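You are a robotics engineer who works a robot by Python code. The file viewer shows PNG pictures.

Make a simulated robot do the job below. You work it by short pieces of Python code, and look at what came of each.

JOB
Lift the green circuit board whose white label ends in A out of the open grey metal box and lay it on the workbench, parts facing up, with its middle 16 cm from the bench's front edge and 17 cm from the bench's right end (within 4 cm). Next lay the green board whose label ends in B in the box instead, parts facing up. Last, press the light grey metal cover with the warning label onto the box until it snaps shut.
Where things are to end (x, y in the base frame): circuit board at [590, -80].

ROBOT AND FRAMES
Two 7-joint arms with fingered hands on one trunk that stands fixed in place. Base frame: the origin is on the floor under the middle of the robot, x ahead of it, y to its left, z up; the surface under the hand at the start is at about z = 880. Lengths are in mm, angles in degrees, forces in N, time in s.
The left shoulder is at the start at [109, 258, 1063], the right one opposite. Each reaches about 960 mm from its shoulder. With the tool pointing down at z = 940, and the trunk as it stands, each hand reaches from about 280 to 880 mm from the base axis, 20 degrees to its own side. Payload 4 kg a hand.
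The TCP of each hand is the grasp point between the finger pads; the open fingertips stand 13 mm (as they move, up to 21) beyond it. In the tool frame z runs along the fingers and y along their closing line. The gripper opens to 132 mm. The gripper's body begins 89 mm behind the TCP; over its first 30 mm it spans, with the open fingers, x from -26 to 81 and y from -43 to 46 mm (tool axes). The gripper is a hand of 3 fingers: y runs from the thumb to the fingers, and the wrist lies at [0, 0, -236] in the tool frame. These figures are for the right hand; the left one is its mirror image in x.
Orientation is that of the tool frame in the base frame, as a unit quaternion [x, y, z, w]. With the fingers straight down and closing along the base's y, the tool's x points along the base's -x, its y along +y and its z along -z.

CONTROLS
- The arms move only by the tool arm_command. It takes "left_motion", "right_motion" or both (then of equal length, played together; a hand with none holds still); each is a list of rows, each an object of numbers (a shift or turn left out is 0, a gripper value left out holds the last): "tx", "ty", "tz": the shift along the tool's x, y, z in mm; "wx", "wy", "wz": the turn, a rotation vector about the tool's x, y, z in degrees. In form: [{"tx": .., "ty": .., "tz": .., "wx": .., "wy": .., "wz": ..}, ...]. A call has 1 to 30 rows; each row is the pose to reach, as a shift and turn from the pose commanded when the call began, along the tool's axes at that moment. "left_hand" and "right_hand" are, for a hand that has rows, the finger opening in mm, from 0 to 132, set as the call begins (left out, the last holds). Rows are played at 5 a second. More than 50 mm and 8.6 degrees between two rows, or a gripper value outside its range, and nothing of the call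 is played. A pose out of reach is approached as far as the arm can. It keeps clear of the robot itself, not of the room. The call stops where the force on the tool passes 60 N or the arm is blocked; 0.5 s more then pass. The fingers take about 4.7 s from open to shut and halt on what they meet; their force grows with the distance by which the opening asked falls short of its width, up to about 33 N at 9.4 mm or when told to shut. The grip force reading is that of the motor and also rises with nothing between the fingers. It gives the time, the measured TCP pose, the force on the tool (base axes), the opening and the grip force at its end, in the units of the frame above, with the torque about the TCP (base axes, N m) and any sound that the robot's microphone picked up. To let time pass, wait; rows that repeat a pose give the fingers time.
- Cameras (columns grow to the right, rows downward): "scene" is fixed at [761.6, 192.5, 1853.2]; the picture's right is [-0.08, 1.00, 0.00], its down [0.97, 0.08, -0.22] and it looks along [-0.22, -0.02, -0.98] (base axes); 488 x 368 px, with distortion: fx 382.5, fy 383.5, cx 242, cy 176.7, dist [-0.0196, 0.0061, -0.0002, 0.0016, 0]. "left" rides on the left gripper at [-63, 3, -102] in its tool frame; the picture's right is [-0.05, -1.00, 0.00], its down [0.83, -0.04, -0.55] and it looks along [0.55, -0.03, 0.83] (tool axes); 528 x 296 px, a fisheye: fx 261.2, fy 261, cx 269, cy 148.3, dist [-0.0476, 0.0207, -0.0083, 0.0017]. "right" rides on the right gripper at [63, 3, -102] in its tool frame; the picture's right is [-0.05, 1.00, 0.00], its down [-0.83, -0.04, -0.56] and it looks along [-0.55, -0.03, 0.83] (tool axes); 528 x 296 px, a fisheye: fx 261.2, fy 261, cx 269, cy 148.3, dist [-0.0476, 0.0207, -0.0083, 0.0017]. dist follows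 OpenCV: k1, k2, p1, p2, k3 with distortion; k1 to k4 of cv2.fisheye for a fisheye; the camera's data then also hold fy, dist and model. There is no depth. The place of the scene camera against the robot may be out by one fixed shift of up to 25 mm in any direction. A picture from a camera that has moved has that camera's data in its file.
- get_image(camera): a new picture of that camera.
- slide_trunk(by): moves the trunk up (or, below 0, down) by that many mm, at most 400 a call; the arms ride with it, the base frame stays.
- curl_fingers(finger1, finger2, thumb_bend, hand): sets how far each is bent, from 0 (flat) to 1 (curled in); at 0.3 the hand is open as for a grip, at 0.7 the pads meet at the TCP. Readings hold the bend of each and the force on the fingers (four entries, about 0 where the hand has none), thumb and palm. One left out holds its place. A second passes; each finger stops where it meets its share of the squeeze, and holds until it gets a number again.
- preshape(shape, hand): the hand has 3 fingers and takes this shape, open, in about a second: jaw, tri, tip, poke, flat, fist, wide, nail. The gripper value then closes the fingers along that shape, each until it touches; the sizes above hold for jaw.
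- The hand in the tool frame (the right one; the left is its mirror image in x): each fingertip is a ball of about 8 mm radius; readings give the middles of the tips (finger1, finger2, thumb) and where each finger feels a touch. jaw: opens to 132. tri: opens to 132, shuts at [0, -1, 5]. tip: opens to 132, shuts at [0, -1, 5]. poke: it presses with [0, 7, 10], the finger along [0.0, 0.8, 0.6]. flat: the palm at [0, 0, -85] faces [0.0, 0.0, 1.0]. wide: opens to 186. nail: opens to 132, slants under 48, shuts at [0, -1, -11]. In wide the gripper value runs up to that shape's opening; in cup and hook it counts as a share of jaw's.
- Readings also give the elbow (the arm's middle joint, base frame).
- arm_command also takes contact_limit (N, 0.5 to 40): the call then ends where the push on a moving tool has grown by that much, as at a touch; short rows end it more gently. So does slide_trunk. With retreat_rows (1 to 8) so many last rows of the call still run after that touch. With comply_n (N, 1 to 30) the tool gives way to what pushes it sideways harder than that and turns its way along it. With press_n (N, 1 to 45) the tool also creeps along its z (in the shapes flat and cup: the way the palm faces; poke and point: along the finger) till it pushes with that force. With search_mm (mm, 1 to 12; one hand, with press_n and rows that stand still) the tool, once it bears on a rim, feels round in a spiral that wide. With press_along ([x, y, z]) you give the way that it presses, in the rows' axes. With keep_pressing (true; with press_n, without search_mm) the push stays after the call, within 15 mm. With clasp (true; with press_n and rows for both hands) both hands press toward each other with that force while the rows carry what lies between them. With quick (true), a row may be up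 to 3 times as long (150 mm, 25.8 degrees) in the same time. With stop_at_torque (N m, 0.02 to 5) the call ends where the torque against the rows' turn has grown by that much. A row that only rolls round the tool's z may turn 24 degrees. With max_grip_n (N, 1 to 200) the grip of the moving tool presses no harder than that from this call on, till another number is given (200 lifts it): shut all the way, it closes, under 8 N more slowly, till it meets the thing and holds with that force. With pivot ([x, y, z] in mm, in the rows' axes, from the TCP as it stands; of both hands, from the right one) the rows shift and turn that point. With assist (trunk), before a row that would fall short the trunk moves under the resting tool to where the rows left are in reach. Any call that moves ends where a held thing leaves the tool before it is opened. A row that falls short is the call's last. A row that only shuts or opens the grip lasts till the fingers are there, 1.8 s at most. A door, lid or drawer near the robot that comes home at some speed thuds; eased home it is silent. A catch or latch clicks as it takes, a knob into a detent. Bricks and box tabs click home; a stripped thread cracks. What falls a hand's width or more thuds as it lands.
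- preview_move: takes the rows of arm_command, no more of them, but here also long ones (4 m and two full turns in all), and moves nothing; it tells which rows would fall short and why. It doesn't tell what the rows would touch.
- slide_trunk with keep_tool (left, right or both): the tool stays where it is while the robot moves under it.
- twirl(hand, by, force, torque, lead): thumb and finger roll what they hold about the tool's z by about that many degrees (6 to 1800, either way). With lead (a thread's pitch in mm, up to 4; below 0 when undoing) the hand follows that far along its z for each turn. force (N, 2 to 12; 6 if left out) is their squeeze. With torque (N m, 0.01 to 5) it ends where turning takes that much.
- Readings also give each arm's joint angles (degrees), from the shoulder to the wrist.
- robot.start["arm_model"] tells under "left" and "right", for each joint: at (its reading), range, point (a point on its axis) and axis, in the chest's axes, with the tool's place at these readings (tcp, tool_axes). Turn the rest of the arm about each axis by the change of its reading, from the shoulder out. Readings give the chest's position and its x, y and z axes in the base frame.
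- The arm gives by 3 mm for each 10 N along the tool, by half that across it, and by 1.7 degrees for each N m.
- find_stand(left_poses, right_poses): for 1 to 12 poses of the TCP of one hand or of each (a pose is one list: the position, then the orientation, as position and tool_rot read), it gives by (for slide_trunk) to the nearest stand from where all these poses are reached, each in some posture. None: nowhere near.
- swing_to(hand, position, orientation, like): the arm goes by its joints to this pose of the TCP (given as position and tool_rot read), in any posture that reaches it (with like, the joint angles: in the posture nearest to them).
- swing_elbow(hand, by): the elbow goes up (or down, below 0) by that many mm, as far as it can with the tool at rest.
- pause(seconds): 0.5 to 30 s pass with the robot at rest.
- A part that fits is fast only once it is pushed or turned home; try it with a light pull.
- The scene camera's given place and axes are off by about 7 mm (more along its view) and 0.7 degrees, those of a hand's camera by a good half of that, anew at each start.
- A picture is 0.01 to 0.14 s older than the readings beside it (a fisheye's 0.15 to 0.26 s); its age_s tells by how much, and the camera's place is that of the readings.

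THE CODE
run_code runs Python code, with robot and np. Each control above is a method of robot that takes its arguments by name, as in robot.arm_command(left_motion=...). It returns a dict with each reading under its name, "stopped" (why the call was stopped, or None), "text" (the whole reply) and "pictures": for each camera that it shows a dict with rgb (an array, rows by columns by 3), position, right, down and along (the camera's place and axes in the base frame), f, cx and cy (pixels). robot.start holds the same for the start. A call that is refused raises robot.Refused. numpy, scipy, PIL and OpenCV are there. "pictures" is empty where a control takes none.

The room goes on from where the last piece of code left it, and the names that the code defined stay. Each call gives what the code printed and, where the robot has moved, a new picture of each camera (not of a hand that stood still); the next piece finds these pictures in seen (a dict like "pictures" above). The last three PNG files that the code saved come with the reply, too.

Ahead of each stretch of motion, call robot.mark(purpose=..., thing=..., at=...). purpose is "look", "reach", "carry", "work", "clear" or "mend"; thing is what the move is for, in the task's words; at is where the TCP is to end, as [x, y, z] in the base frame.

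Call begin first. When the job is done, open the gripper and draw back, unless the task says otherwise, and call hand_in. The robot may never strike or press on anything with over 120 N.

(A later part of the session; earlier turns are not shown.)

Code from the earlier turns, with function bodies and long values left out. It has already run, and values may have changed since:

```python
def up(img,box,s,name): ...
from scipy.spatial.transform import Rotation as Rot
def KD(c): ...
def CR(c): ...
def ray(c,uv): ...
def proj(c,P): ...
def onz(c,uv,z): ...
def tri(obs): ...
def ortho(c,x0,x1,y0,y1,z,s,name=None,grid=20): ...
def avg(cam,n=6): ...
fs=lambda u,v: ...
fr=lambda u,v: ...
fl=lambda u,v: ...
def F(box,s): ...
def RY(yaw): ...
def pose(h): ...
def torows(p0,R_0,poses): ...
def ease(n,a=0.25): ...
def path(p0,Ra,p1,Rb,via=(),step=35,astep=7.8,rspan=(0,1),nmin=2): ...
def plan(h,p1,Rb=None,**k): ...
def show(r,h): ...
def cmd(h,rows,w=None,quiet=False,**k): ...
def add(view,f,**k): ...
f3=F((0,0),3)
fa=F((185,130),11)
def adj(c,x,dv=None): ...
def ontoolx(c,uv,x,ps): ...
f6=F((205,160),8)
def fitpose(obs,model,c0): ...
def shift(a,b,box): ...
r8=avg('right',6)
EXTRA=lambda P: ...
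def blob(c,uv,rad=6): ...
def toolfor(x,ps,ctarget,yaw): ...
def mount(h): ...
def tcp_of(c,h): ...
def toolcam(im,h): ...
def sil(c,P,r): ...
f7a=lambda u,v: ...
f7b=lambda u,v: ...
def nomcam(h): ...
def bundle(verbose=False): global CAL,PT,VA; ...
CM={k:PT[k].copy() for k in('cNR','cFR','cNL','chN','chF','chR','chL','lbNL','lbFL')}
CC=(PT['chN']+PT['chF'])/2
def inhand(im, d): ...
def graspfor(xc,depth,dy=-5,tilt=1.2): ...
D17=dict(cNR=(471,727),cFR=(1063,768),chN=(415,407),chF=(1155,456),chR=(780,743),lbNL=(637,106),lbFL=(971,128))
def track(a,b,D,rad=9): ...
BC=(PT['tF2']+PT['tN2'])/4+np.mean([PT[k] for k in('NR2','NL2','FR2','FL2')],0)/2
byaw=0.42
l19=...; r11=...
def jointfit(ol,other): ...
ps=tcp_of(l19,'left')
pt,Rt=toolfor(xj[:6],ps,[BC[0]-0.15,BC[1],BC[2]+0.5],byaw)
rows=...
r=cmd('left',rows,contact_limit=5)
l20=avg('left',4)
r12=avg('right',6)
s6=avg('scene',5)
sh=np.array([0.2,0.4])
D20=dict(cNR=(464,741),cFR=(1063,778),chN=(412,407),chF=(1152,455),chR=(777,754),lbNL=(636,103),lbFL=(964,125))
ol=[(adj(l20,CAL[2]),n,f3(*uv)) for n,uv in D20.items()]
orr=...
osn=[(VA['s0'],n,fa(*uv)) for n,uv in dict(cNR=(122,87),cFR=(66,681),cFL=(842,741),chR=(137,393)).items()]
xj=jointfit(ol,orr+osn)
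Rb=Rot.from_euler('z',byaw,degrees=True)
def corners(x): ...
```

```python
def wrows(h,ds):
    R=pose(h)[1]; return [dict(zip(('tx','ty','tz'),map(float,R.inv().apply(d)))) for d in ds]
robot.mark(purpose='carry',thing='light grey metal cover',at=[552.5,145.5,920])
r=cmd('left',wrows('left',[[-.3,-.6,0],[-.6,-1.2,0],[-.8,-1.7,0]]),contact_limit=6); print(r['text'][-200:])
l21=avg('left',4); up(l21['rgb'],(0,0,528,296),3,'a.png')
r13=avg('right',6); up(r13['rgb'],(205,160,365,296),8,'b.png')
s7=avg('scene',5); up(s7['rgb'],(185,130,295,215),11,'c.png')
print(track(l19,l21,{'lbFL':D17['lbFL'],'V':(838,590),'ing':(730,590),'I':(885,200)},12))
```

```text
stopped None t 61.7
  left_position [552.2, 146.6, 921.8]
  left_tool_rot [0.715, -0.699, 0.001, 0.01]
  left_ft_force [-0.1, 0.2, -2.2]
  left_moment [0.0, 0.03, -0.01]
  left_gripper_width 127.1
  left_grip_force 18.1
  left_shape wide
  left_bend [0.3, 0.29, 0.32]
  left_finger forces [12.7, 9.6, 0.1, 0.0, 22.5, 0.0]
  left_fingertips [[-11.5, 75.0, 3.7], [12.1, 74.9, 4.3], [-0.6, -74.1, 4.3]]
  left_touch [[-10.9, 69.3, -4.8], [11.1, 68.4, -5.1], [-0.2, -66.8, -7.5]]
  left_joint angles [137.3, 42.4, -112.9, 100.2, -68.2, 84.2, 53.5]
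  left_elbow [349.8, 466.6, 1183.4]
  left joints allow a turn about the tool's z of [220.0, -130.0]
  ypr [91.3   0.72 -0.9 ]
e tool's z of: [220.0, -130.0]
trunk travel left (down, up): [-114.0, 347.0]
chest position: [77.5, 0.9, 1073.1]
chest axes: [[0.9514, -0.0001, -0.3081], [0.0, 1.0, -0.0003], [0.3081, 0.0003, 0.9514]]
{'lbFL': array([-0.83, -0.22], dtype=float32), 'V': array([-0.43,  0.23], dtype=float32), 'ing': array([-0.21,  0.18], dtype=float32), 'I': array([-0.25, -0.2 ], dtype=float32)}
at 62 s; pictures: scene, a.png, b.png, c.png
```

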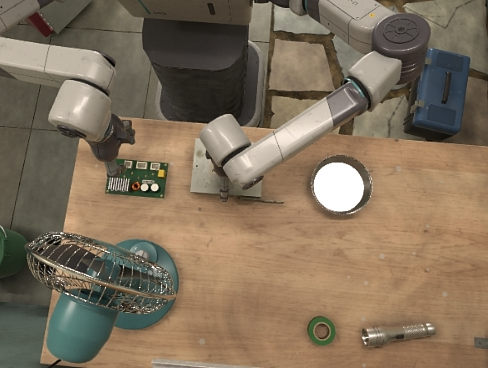

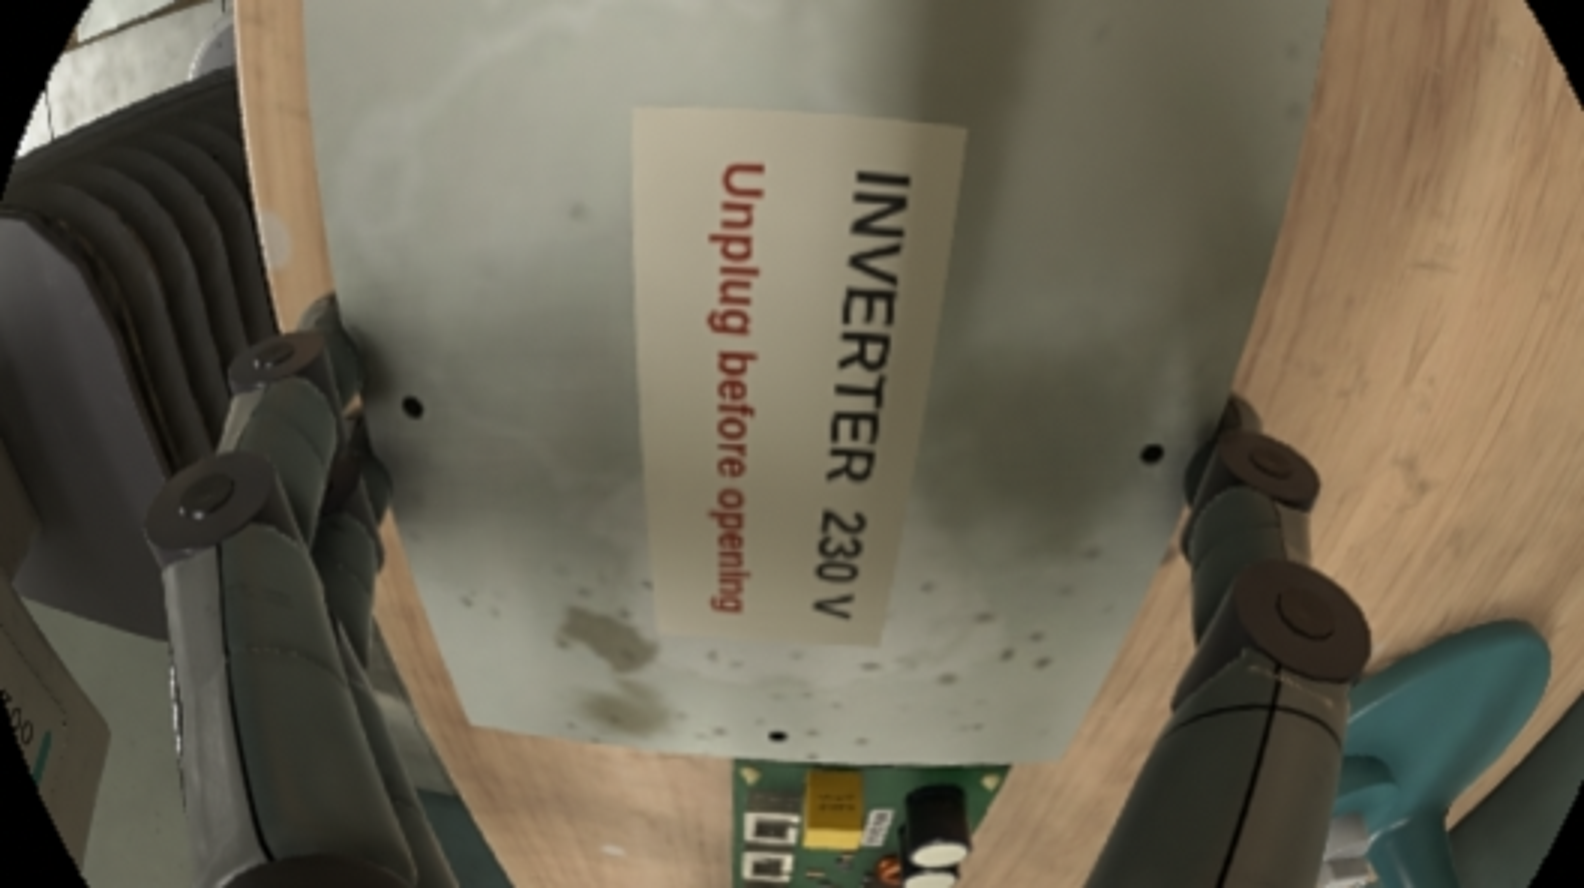

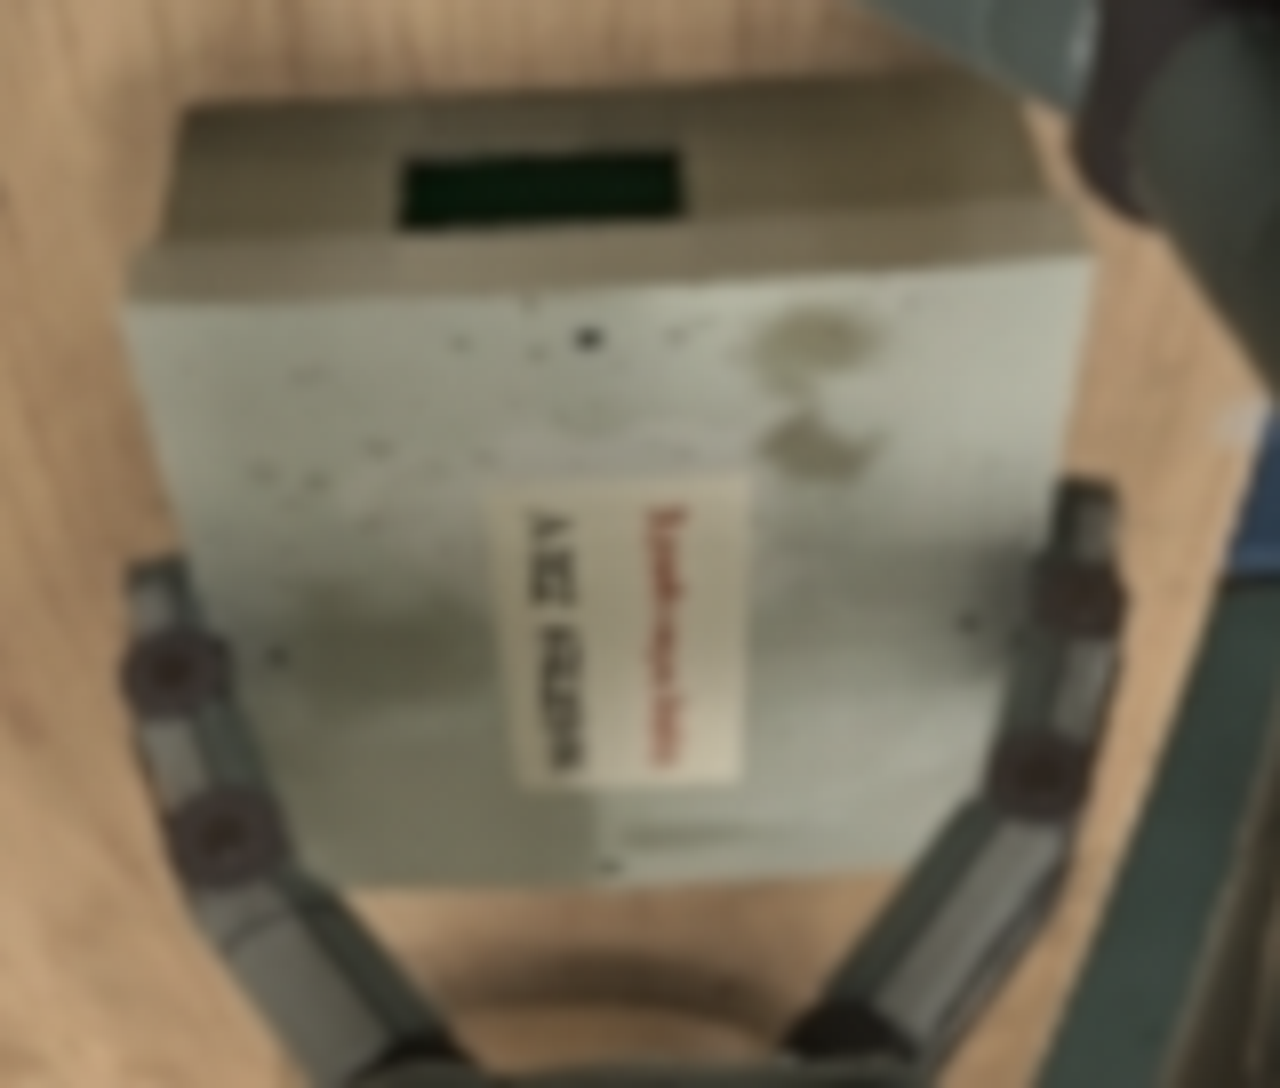

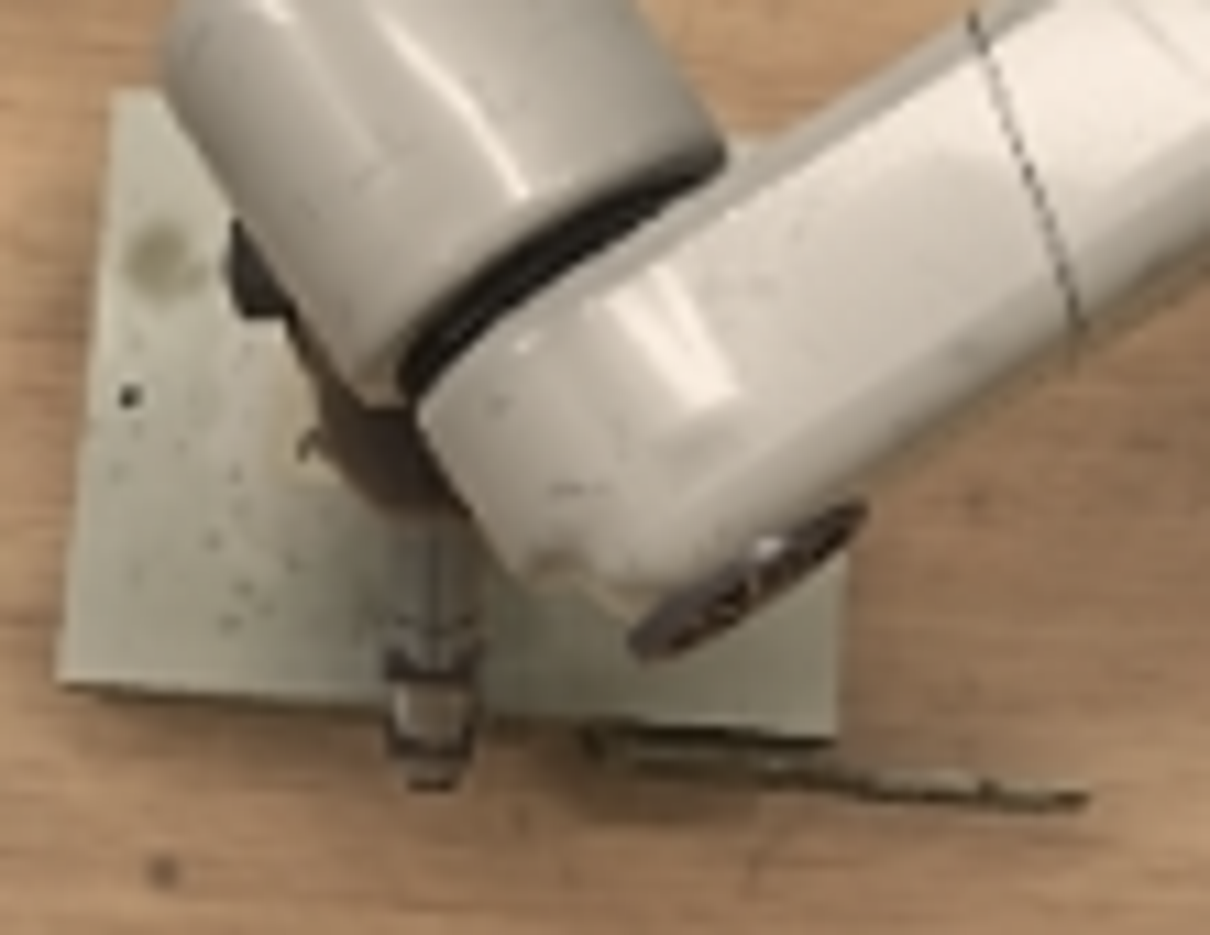

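```python
robot.mark(purpose='work',thing='light grey metal cover (press it shut)',at=[552,147,917])
r=cmd('left',wrows('left',[[0,.6,0]]*4),press_n=20); print(r['text'][-400:]); print([k for k in r if not k.startswith(('left','right'))])
l22=avg('left',4); up(l22['rgb'],(0,0,528,296),3,'a.png')
r14=avg('right',6); up(r14['rgb'],(205,160,365,296),8,'b.png')
s8=avg('scene',5); up(s8['rgb'],(185,130,295,215),11,'c.png')
```

```text
stopped None t 62.7
  left_position [552.6, 147.4, 914.9]
  left_tool_rot [0.715, -0.699, 0.002, 0.011]
  left_ft_force [0.3, 1.5, 17.0]
  left_mean force [1.08, 1.19, 11.11]
  left_moment [0.06, 0.13, -0.07]
  left_gripper_width 127.2
  left_grip_force 18.2
  left_shape wide
  left_bend [0.3, 0.29, 0.32]
  left_finger forces [13.0, 8.9, 0.1, 0.1, 22.2, 0.0]
  left_fingertips [[-12.0, 73.1, 4.3], [12.1, 74.9, 4.3], [0.4, -75.3, 3.7]]
  left_touch [[-11.2, 69.5, -5.5], [11.8, 69.3, -5.7], [0.5, -67.2, -7.8]]
  left_joint angles [136.5, 42.4, -113.0, 100.3, -68.7, 83.5, 53.5]
  left_elbow [351.9, 464.0, 1182.5]
  left joints allow a turn about the tool's z of [220.0, -130.0]
  ypr [91.3   0.72 -1.06]
3, 5.1], [-11.6, 30.8, 5.1], [0.6, -32.1, 4.0]]
right_joint angles: [128.7, 31.9, -82.2, 106.3, 112.7, -102.2, -101.8]
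right_elbow: [392.7, -414.0, 1174.0]
left joints allow a turn about the tool's z of: [220.0, -130.0]
trunk travel left (down, up): [-114.0, 347.0]
chest position: [76.4, -0.1, 1073.7]
chest axes: [[0.952, 0.0, -0.3062], [-0.0001, 1.0, -0.0003], [0.3062, 0.0003, 0.952]]
heard: snap
['stopped', 'text', 'time', 'trunk travel left (down, up)', 'chest position', 'chest axes', 'heard', 'pictures']
at 63 s; pictures: scene, left, a.png, b.png, c.png
```

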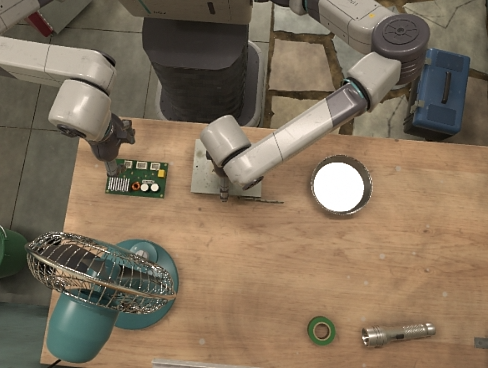

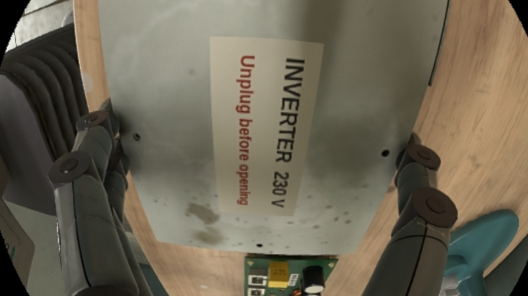

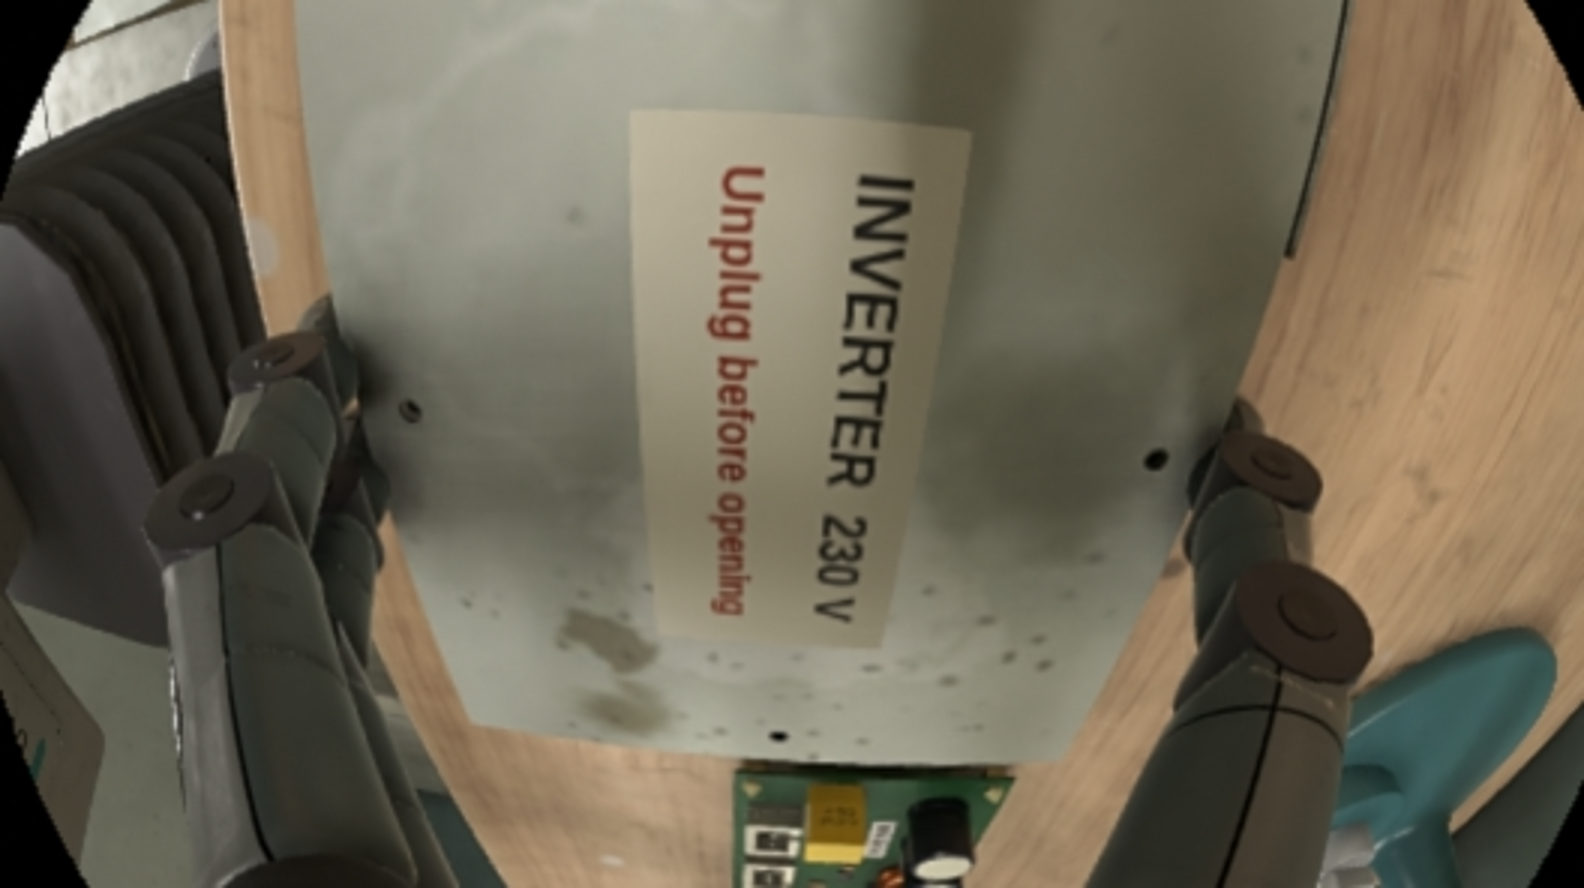

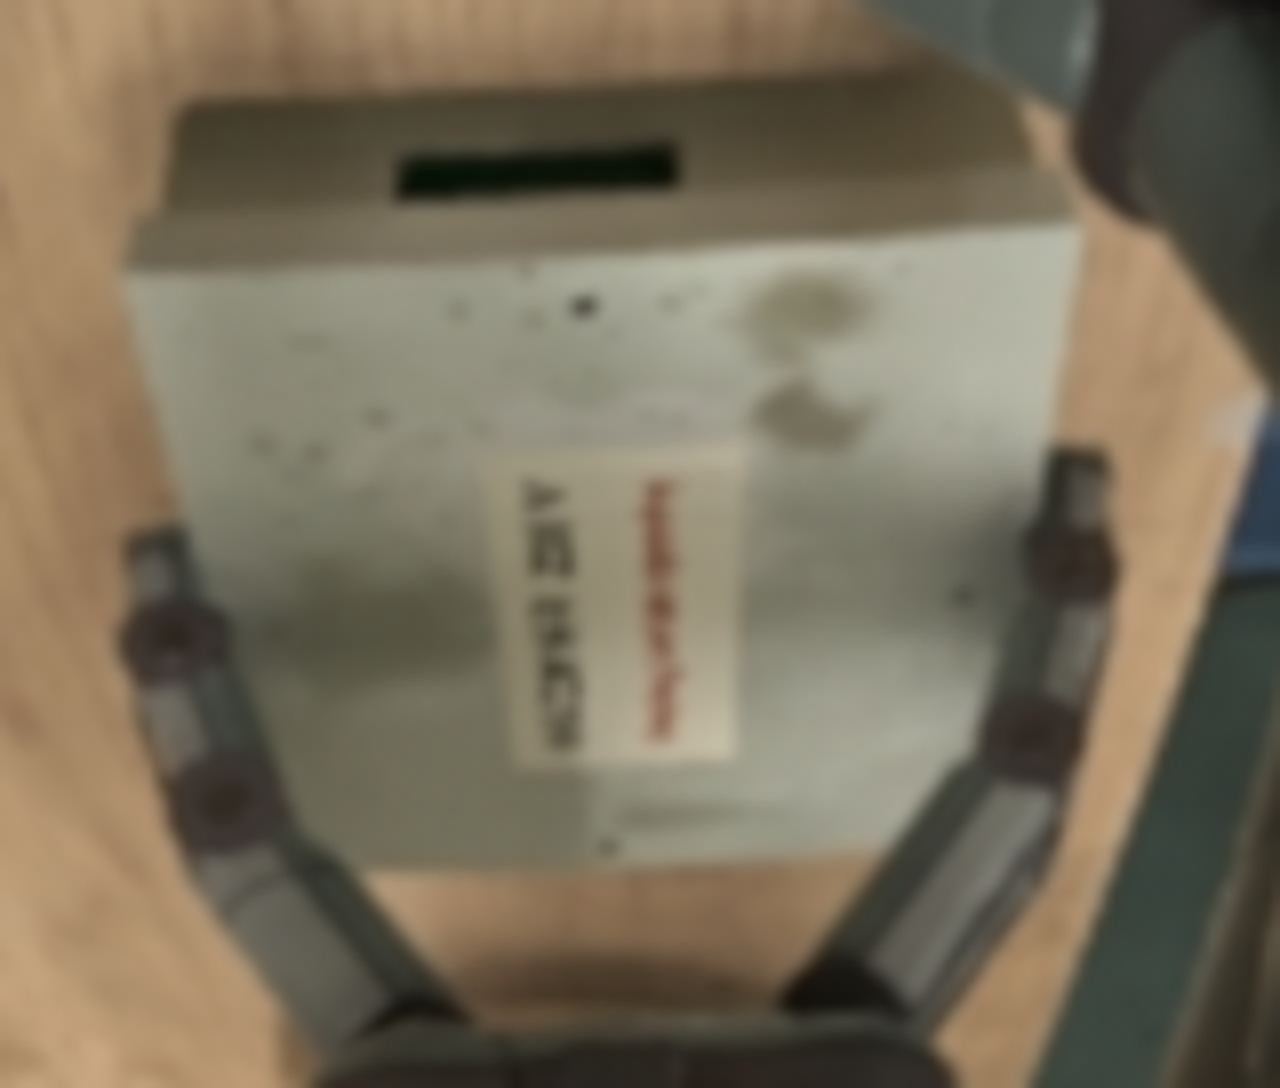

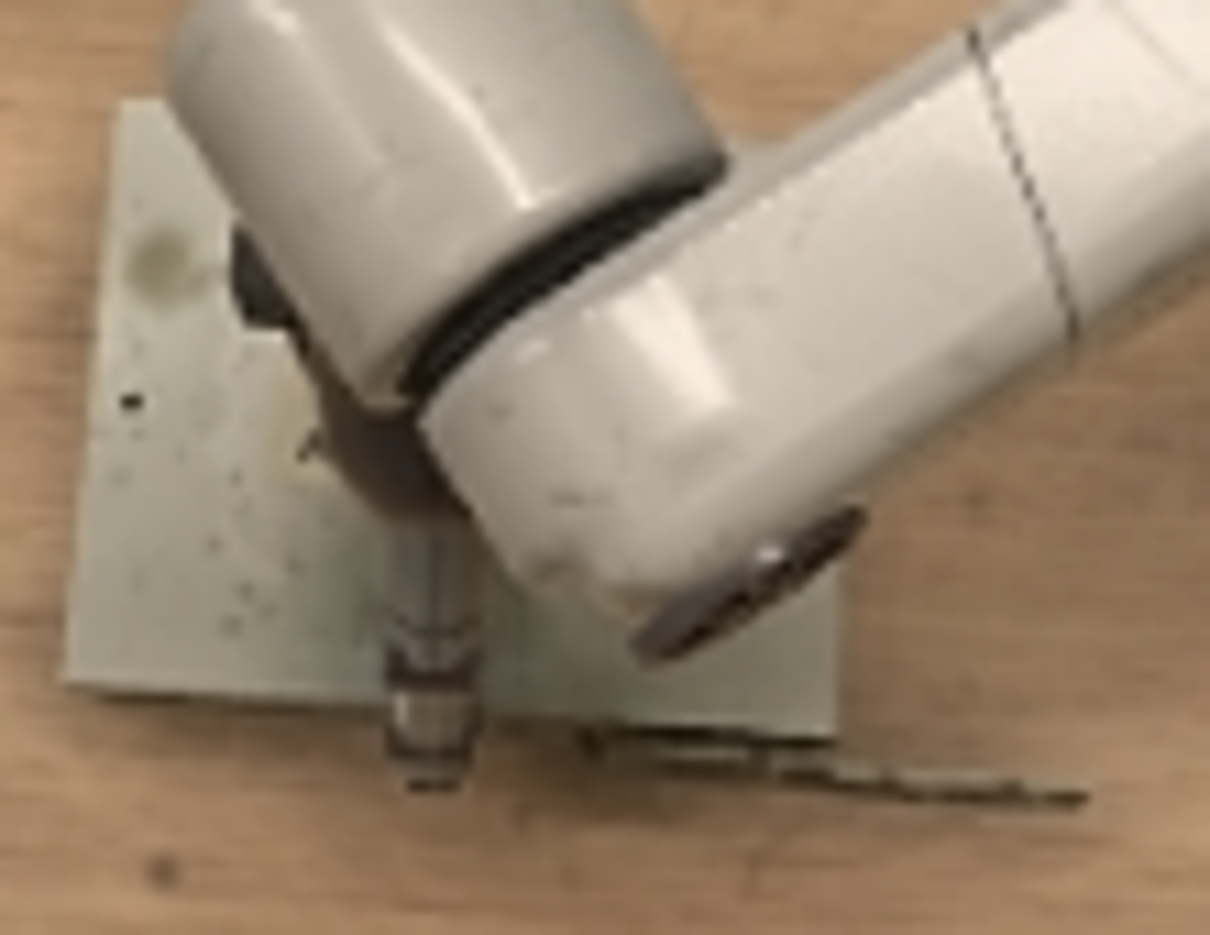

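```python
D22=dict(cNR=(472,721),cFR=(1062,760),chN=(410,411),chF=(1156,459),chR=(779,736),lbNL=(629,108),lbFL=(973,131))
ol=[(adj(l22,CAL[2]),n,f3(*uv)) for n,uv in D22.items()]
x=fitpose(ol,CM,CC); print('  off',(CC+x[:3]-BC).round(2))
robot.mark(purpose='work',thing='light grey metal cover (light pull to check the snap)',at=[552.5,147.4,918])
r=cmd('left',wrows('left',[[0,0,1.5],[0,0,3],[0,0,4],[0,0,4],[0,0,4]])); print(r.get('heard'))
r15=avg('right',6); up(r15['rgb'],(205,160,365,296),8,'b.png')
```

```text
[-1.7600e+01 -2.8124e+02 -1.2790e+01  4.8000e-01 -1.8000e-01  7.0000e-01] [0.1 0.4 0.2 0.3 0.2 0.4 0.3]
  off [ 0.47 -0.35  0.48]
stopped None t 63.8
  left_position [551.5, 146.1, 916.1]
  left_tool_rot [0.715, -0.699, 0.001, 0.012]
  left_ft_force [2.3, 2.6, 9.4]
  left_mean force [1.98, 1.41, 10.69]
  left_moment [0.02, 0.08, -0.06]
  left_gripper_width 127.2
  left_grip_force 18.5
  left_shape wide
  left_bend [0.3, 0.29, 0.32]
  left_finger forces [12.7, 8.3, 0.0, 0.1, 22.9, 0.1]
  left_fingertips [[-12.0, 73.1, 4.3], [12.1, 74.9, 4.3], [0.4, -75.3, 3.7]]
  left_touch [[-10.8, 67.9, -5.8], [12.6, 69.7, -5.1], [0.8, -66.7, -7.5]]
  left_joint angles [136.6, 42.5, -112.9, 100.4, -68.7, 83.7, 53.7]
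  left_elbow [351.9, 464.0, 1182.5]
  left joints allow a turn about the tool's z of [220.0, -130.0]
  ypr [91.3   0.88 -1.06]
None
at 64 s; pictures: scene, b.png
```

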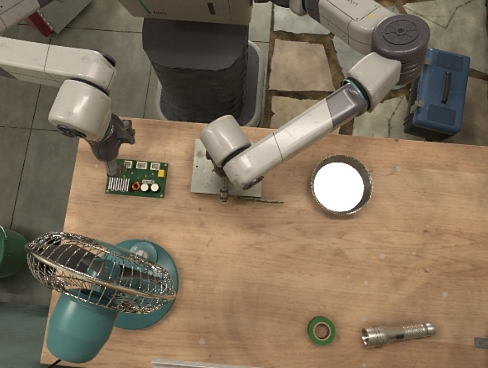

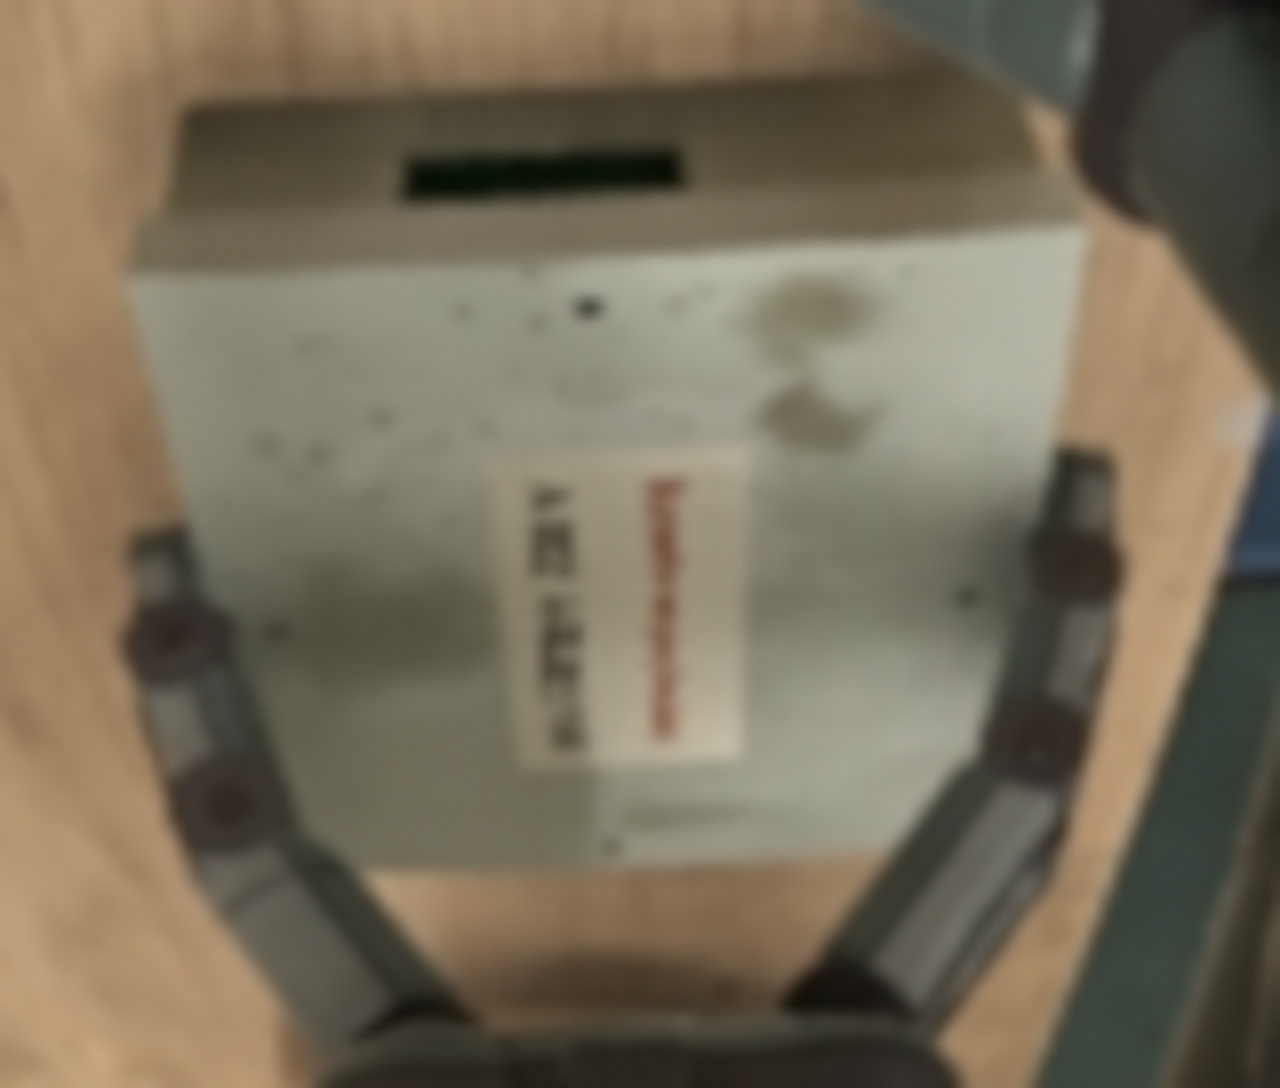

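```python
r=cmd('left',wrows('left',[[.2,.2,2],[.4,.3,4],[.4,.3,6],[.4,.3,6],[.4,.3,6]])); print(r.get('heard'))
r16=avg('right',6); up(r16['rgb'],(205,160,365,296),8,'b.png')
```

```text
stopped None t 64.9
  left_position [551.4, 145.0, 917.3]
  left_tool_rot [0.715, -0.699, 0.001, 0.01]
  left_ft_force [0.8, -0.4, -2.0]
  left_mean force [0.93, -0.93, -1.36]
  left_moment [-0.01, 0.01, 0.0]
  left_gripper_width 127.2
  left_grip_force 18.1
  left_shape wide
  left_bend [0.3, 0.29, 0.32]
  left_finger forces [13.0, 8.6, 0.0, 0.1, 22.0, 0.0]
  left_fingertips [[-12.0, 73.1, 4.3], [12.1, 74.9, 4.3], [0.4, -75.3, 3.7]]
  left_touch [[-10.6, 68.1, -6.0], [12.2, 69.2, -3.6], [0.6, -67.0, -6.8]]
  left_joint angles [136.7, 42.5, -112.8, 100.4, -68.7, 83.9, 53.7]
  left_elbow [351.9, 467.1, 1184.0]
  left joints allow a turn about the tool's z of [220.0, -130.0]
  ypr [91.3   0.72 -0.9 ]
None
at 65 s; pictures: scene, b.png
```

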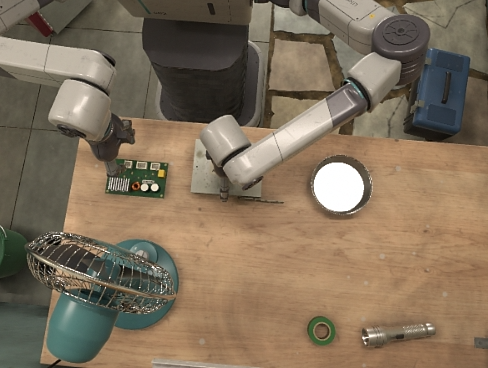

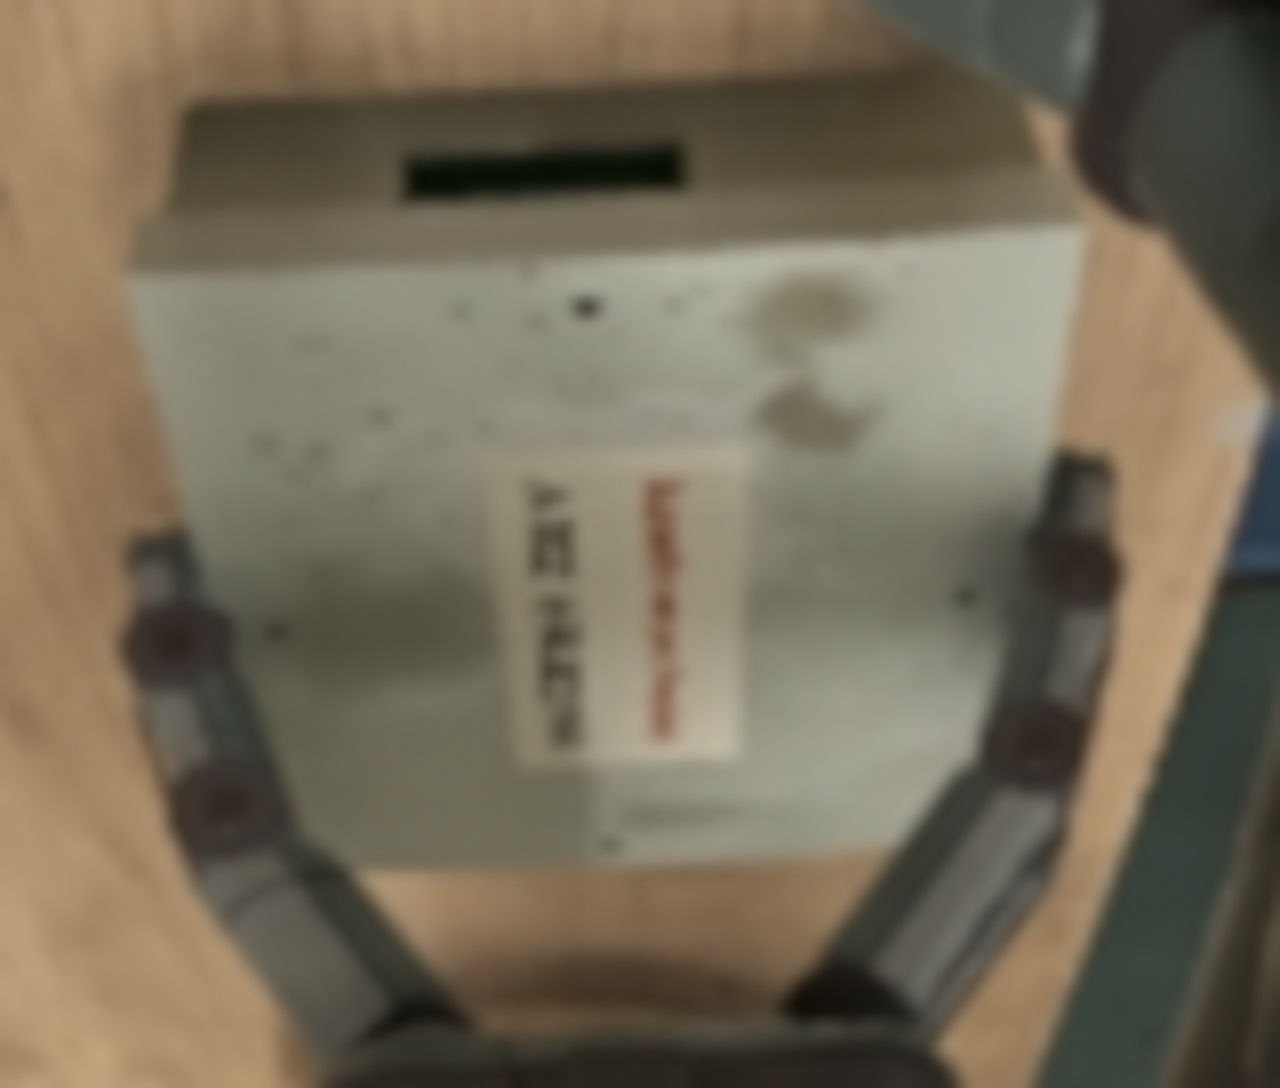

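```python
r=cmd('left',wrows('left',[[0,0,2.2]]*3)); print(r.get('heard'))
r17=avg('right',6); up(r17['rgb'],(205,160,365,296),8,'b.png')
print(shift(r16,r17,(255,190,320,260)),shift(r16,r17,(222,165,250,182)),shift(r16,r17,(200,70,270,130)))
```

```text
stopped None t 65.6
  left_position [552.1, 146.8, 917.6]
  left_tool_rot [0.715, -0.699, 0.001, 0.01]
  left_ft_force [0.2, -0.5, -5.6]
  left_mean force [0.1, -0.16, -6.05]
  left_moment [0.0, -0.02, -0.01]
  left_gripper_width 127.2
  left_grip_force 17.8
  left_shape wide
  left_bend [0.3, 0.29, 0.32]
  left_finger forces [13.1, 8.6, 0.0, 0.1, 21.8, 0.0]
  left_fingertips [[-12.0, 73.1, 4.3], [12.1, 74.9, 4.3], [0.4, -75.3, 3.7]]
  left_touch [[-11.3, 68.8, -3.1], [12.3, 68.6, -3.5], [0.2, -66.6, -6.0]]
  left_joint angles [136.8, 42.6, -112.7, 100.5, -68.7, 84.0, 53.7]
  left_elbow [350.5, 469.5, 1182.8]
  left joints allow a turn about the tool's z of [220.0, -130.0]
  ypr [91.3   0.72 -0.9 ]
None
[0.11 0.38] [0.33 0.38] [ 0.22 -0.12]
at 66 s; pictures: scene, b.png
```

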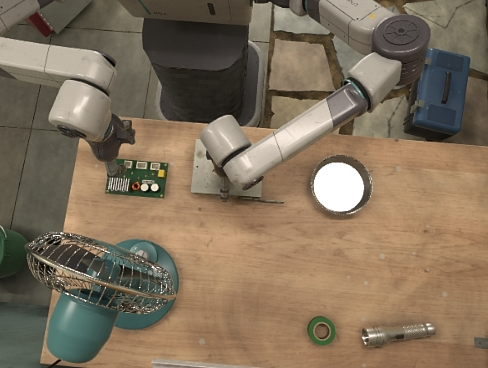

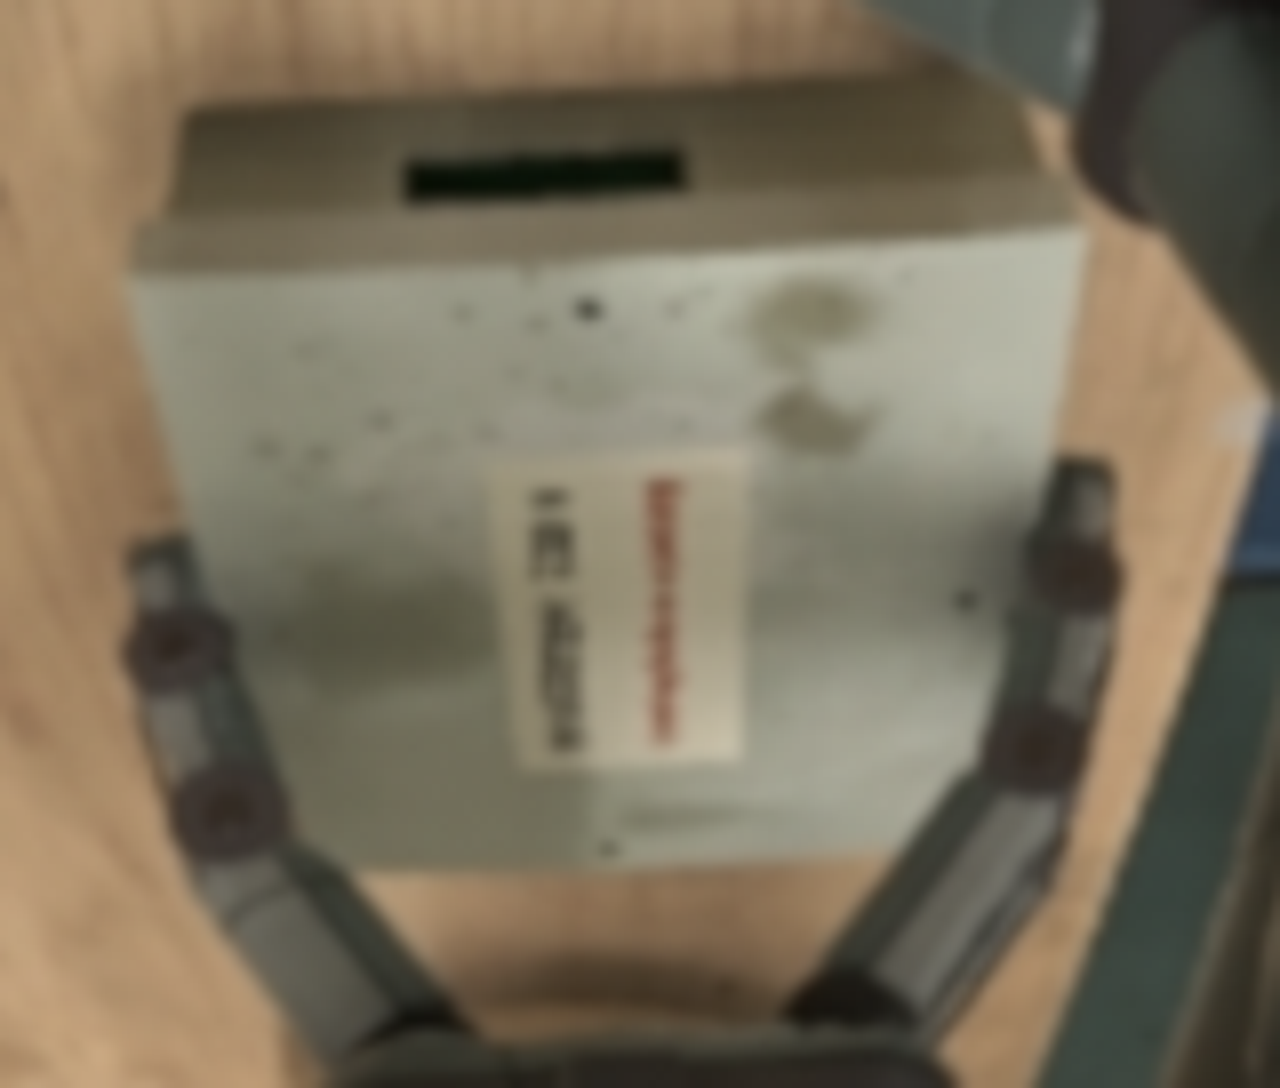

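```python
robot.mark(purpose='clear',thing='light grey metal cover',at=[535,300,1080])
r=cmd('left',wrows('left',[[0,0,-1.5],[0,0,-3]]),quiet=True); print(r['left_ft_force'],r.get('heard'))
r=cmd('left',[{}],w=154,quiet=True); print(r['left_gripper_width'],r['left_finger forces'],r.get('heard'))
if r['left_gripper_width']>145 and max(r['left_finger forces'])<1:
    r=cmd('left',plan('left',[535,300,1080],RY(90),via=[[552,147,1050]],step=32)); print(r.get('heard'))
s9=avg('scene',6); r18=avg('right',6)
ortho(adj(s9,CAL[0]),400,1040,-330,700,886,1.4,'a.png',50)
up(r18['rgb'],(205,160,365,296),8,'b.png'); up(s9['rgb'],(185,130,295,215),11,'c.png')
```

```text
[0.4, 0.9, 0.4] None
155.7 [0.1, 0.1, 0.0, 0.0, 0.0, 0.0] None
stopped None t 70.8
  left_position [534.0, 298.9, 1080.2]
  left_tool_rot [-0.706, 0.708, 0.0, 0.002]
  left_ft_force [0.4, 0.5, -0.4]
  left_moment [-0.03, 0.03, -0.06]
  left_gripper_width 155.8
  left_grip_force 0.1
  left_shape wide
  left_bend [0.2, 0.2, 0.12]
  left_finger forces [0.0, 0.0, 0.1, 0.0, 0.0, 0.0]
  left_fingertips [[-12.3, 85.4, -1.6], [11.6, 84.7, -2.4], [-0.8, -87.0, -2.8]]
  left_joint angles [151.1, 58.4, -108.1, 94.2, -66.7, 107.5, 35.5]
  left_elbow [264.2, 536.5, 1197.4]
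  left joints allow a turn about the tool's z of [210.0, -140.0]
  ypr [89.84 -0.16  0.16]
None
at 71 s; pictures: scene, left, a.png, b.png, c.png
```

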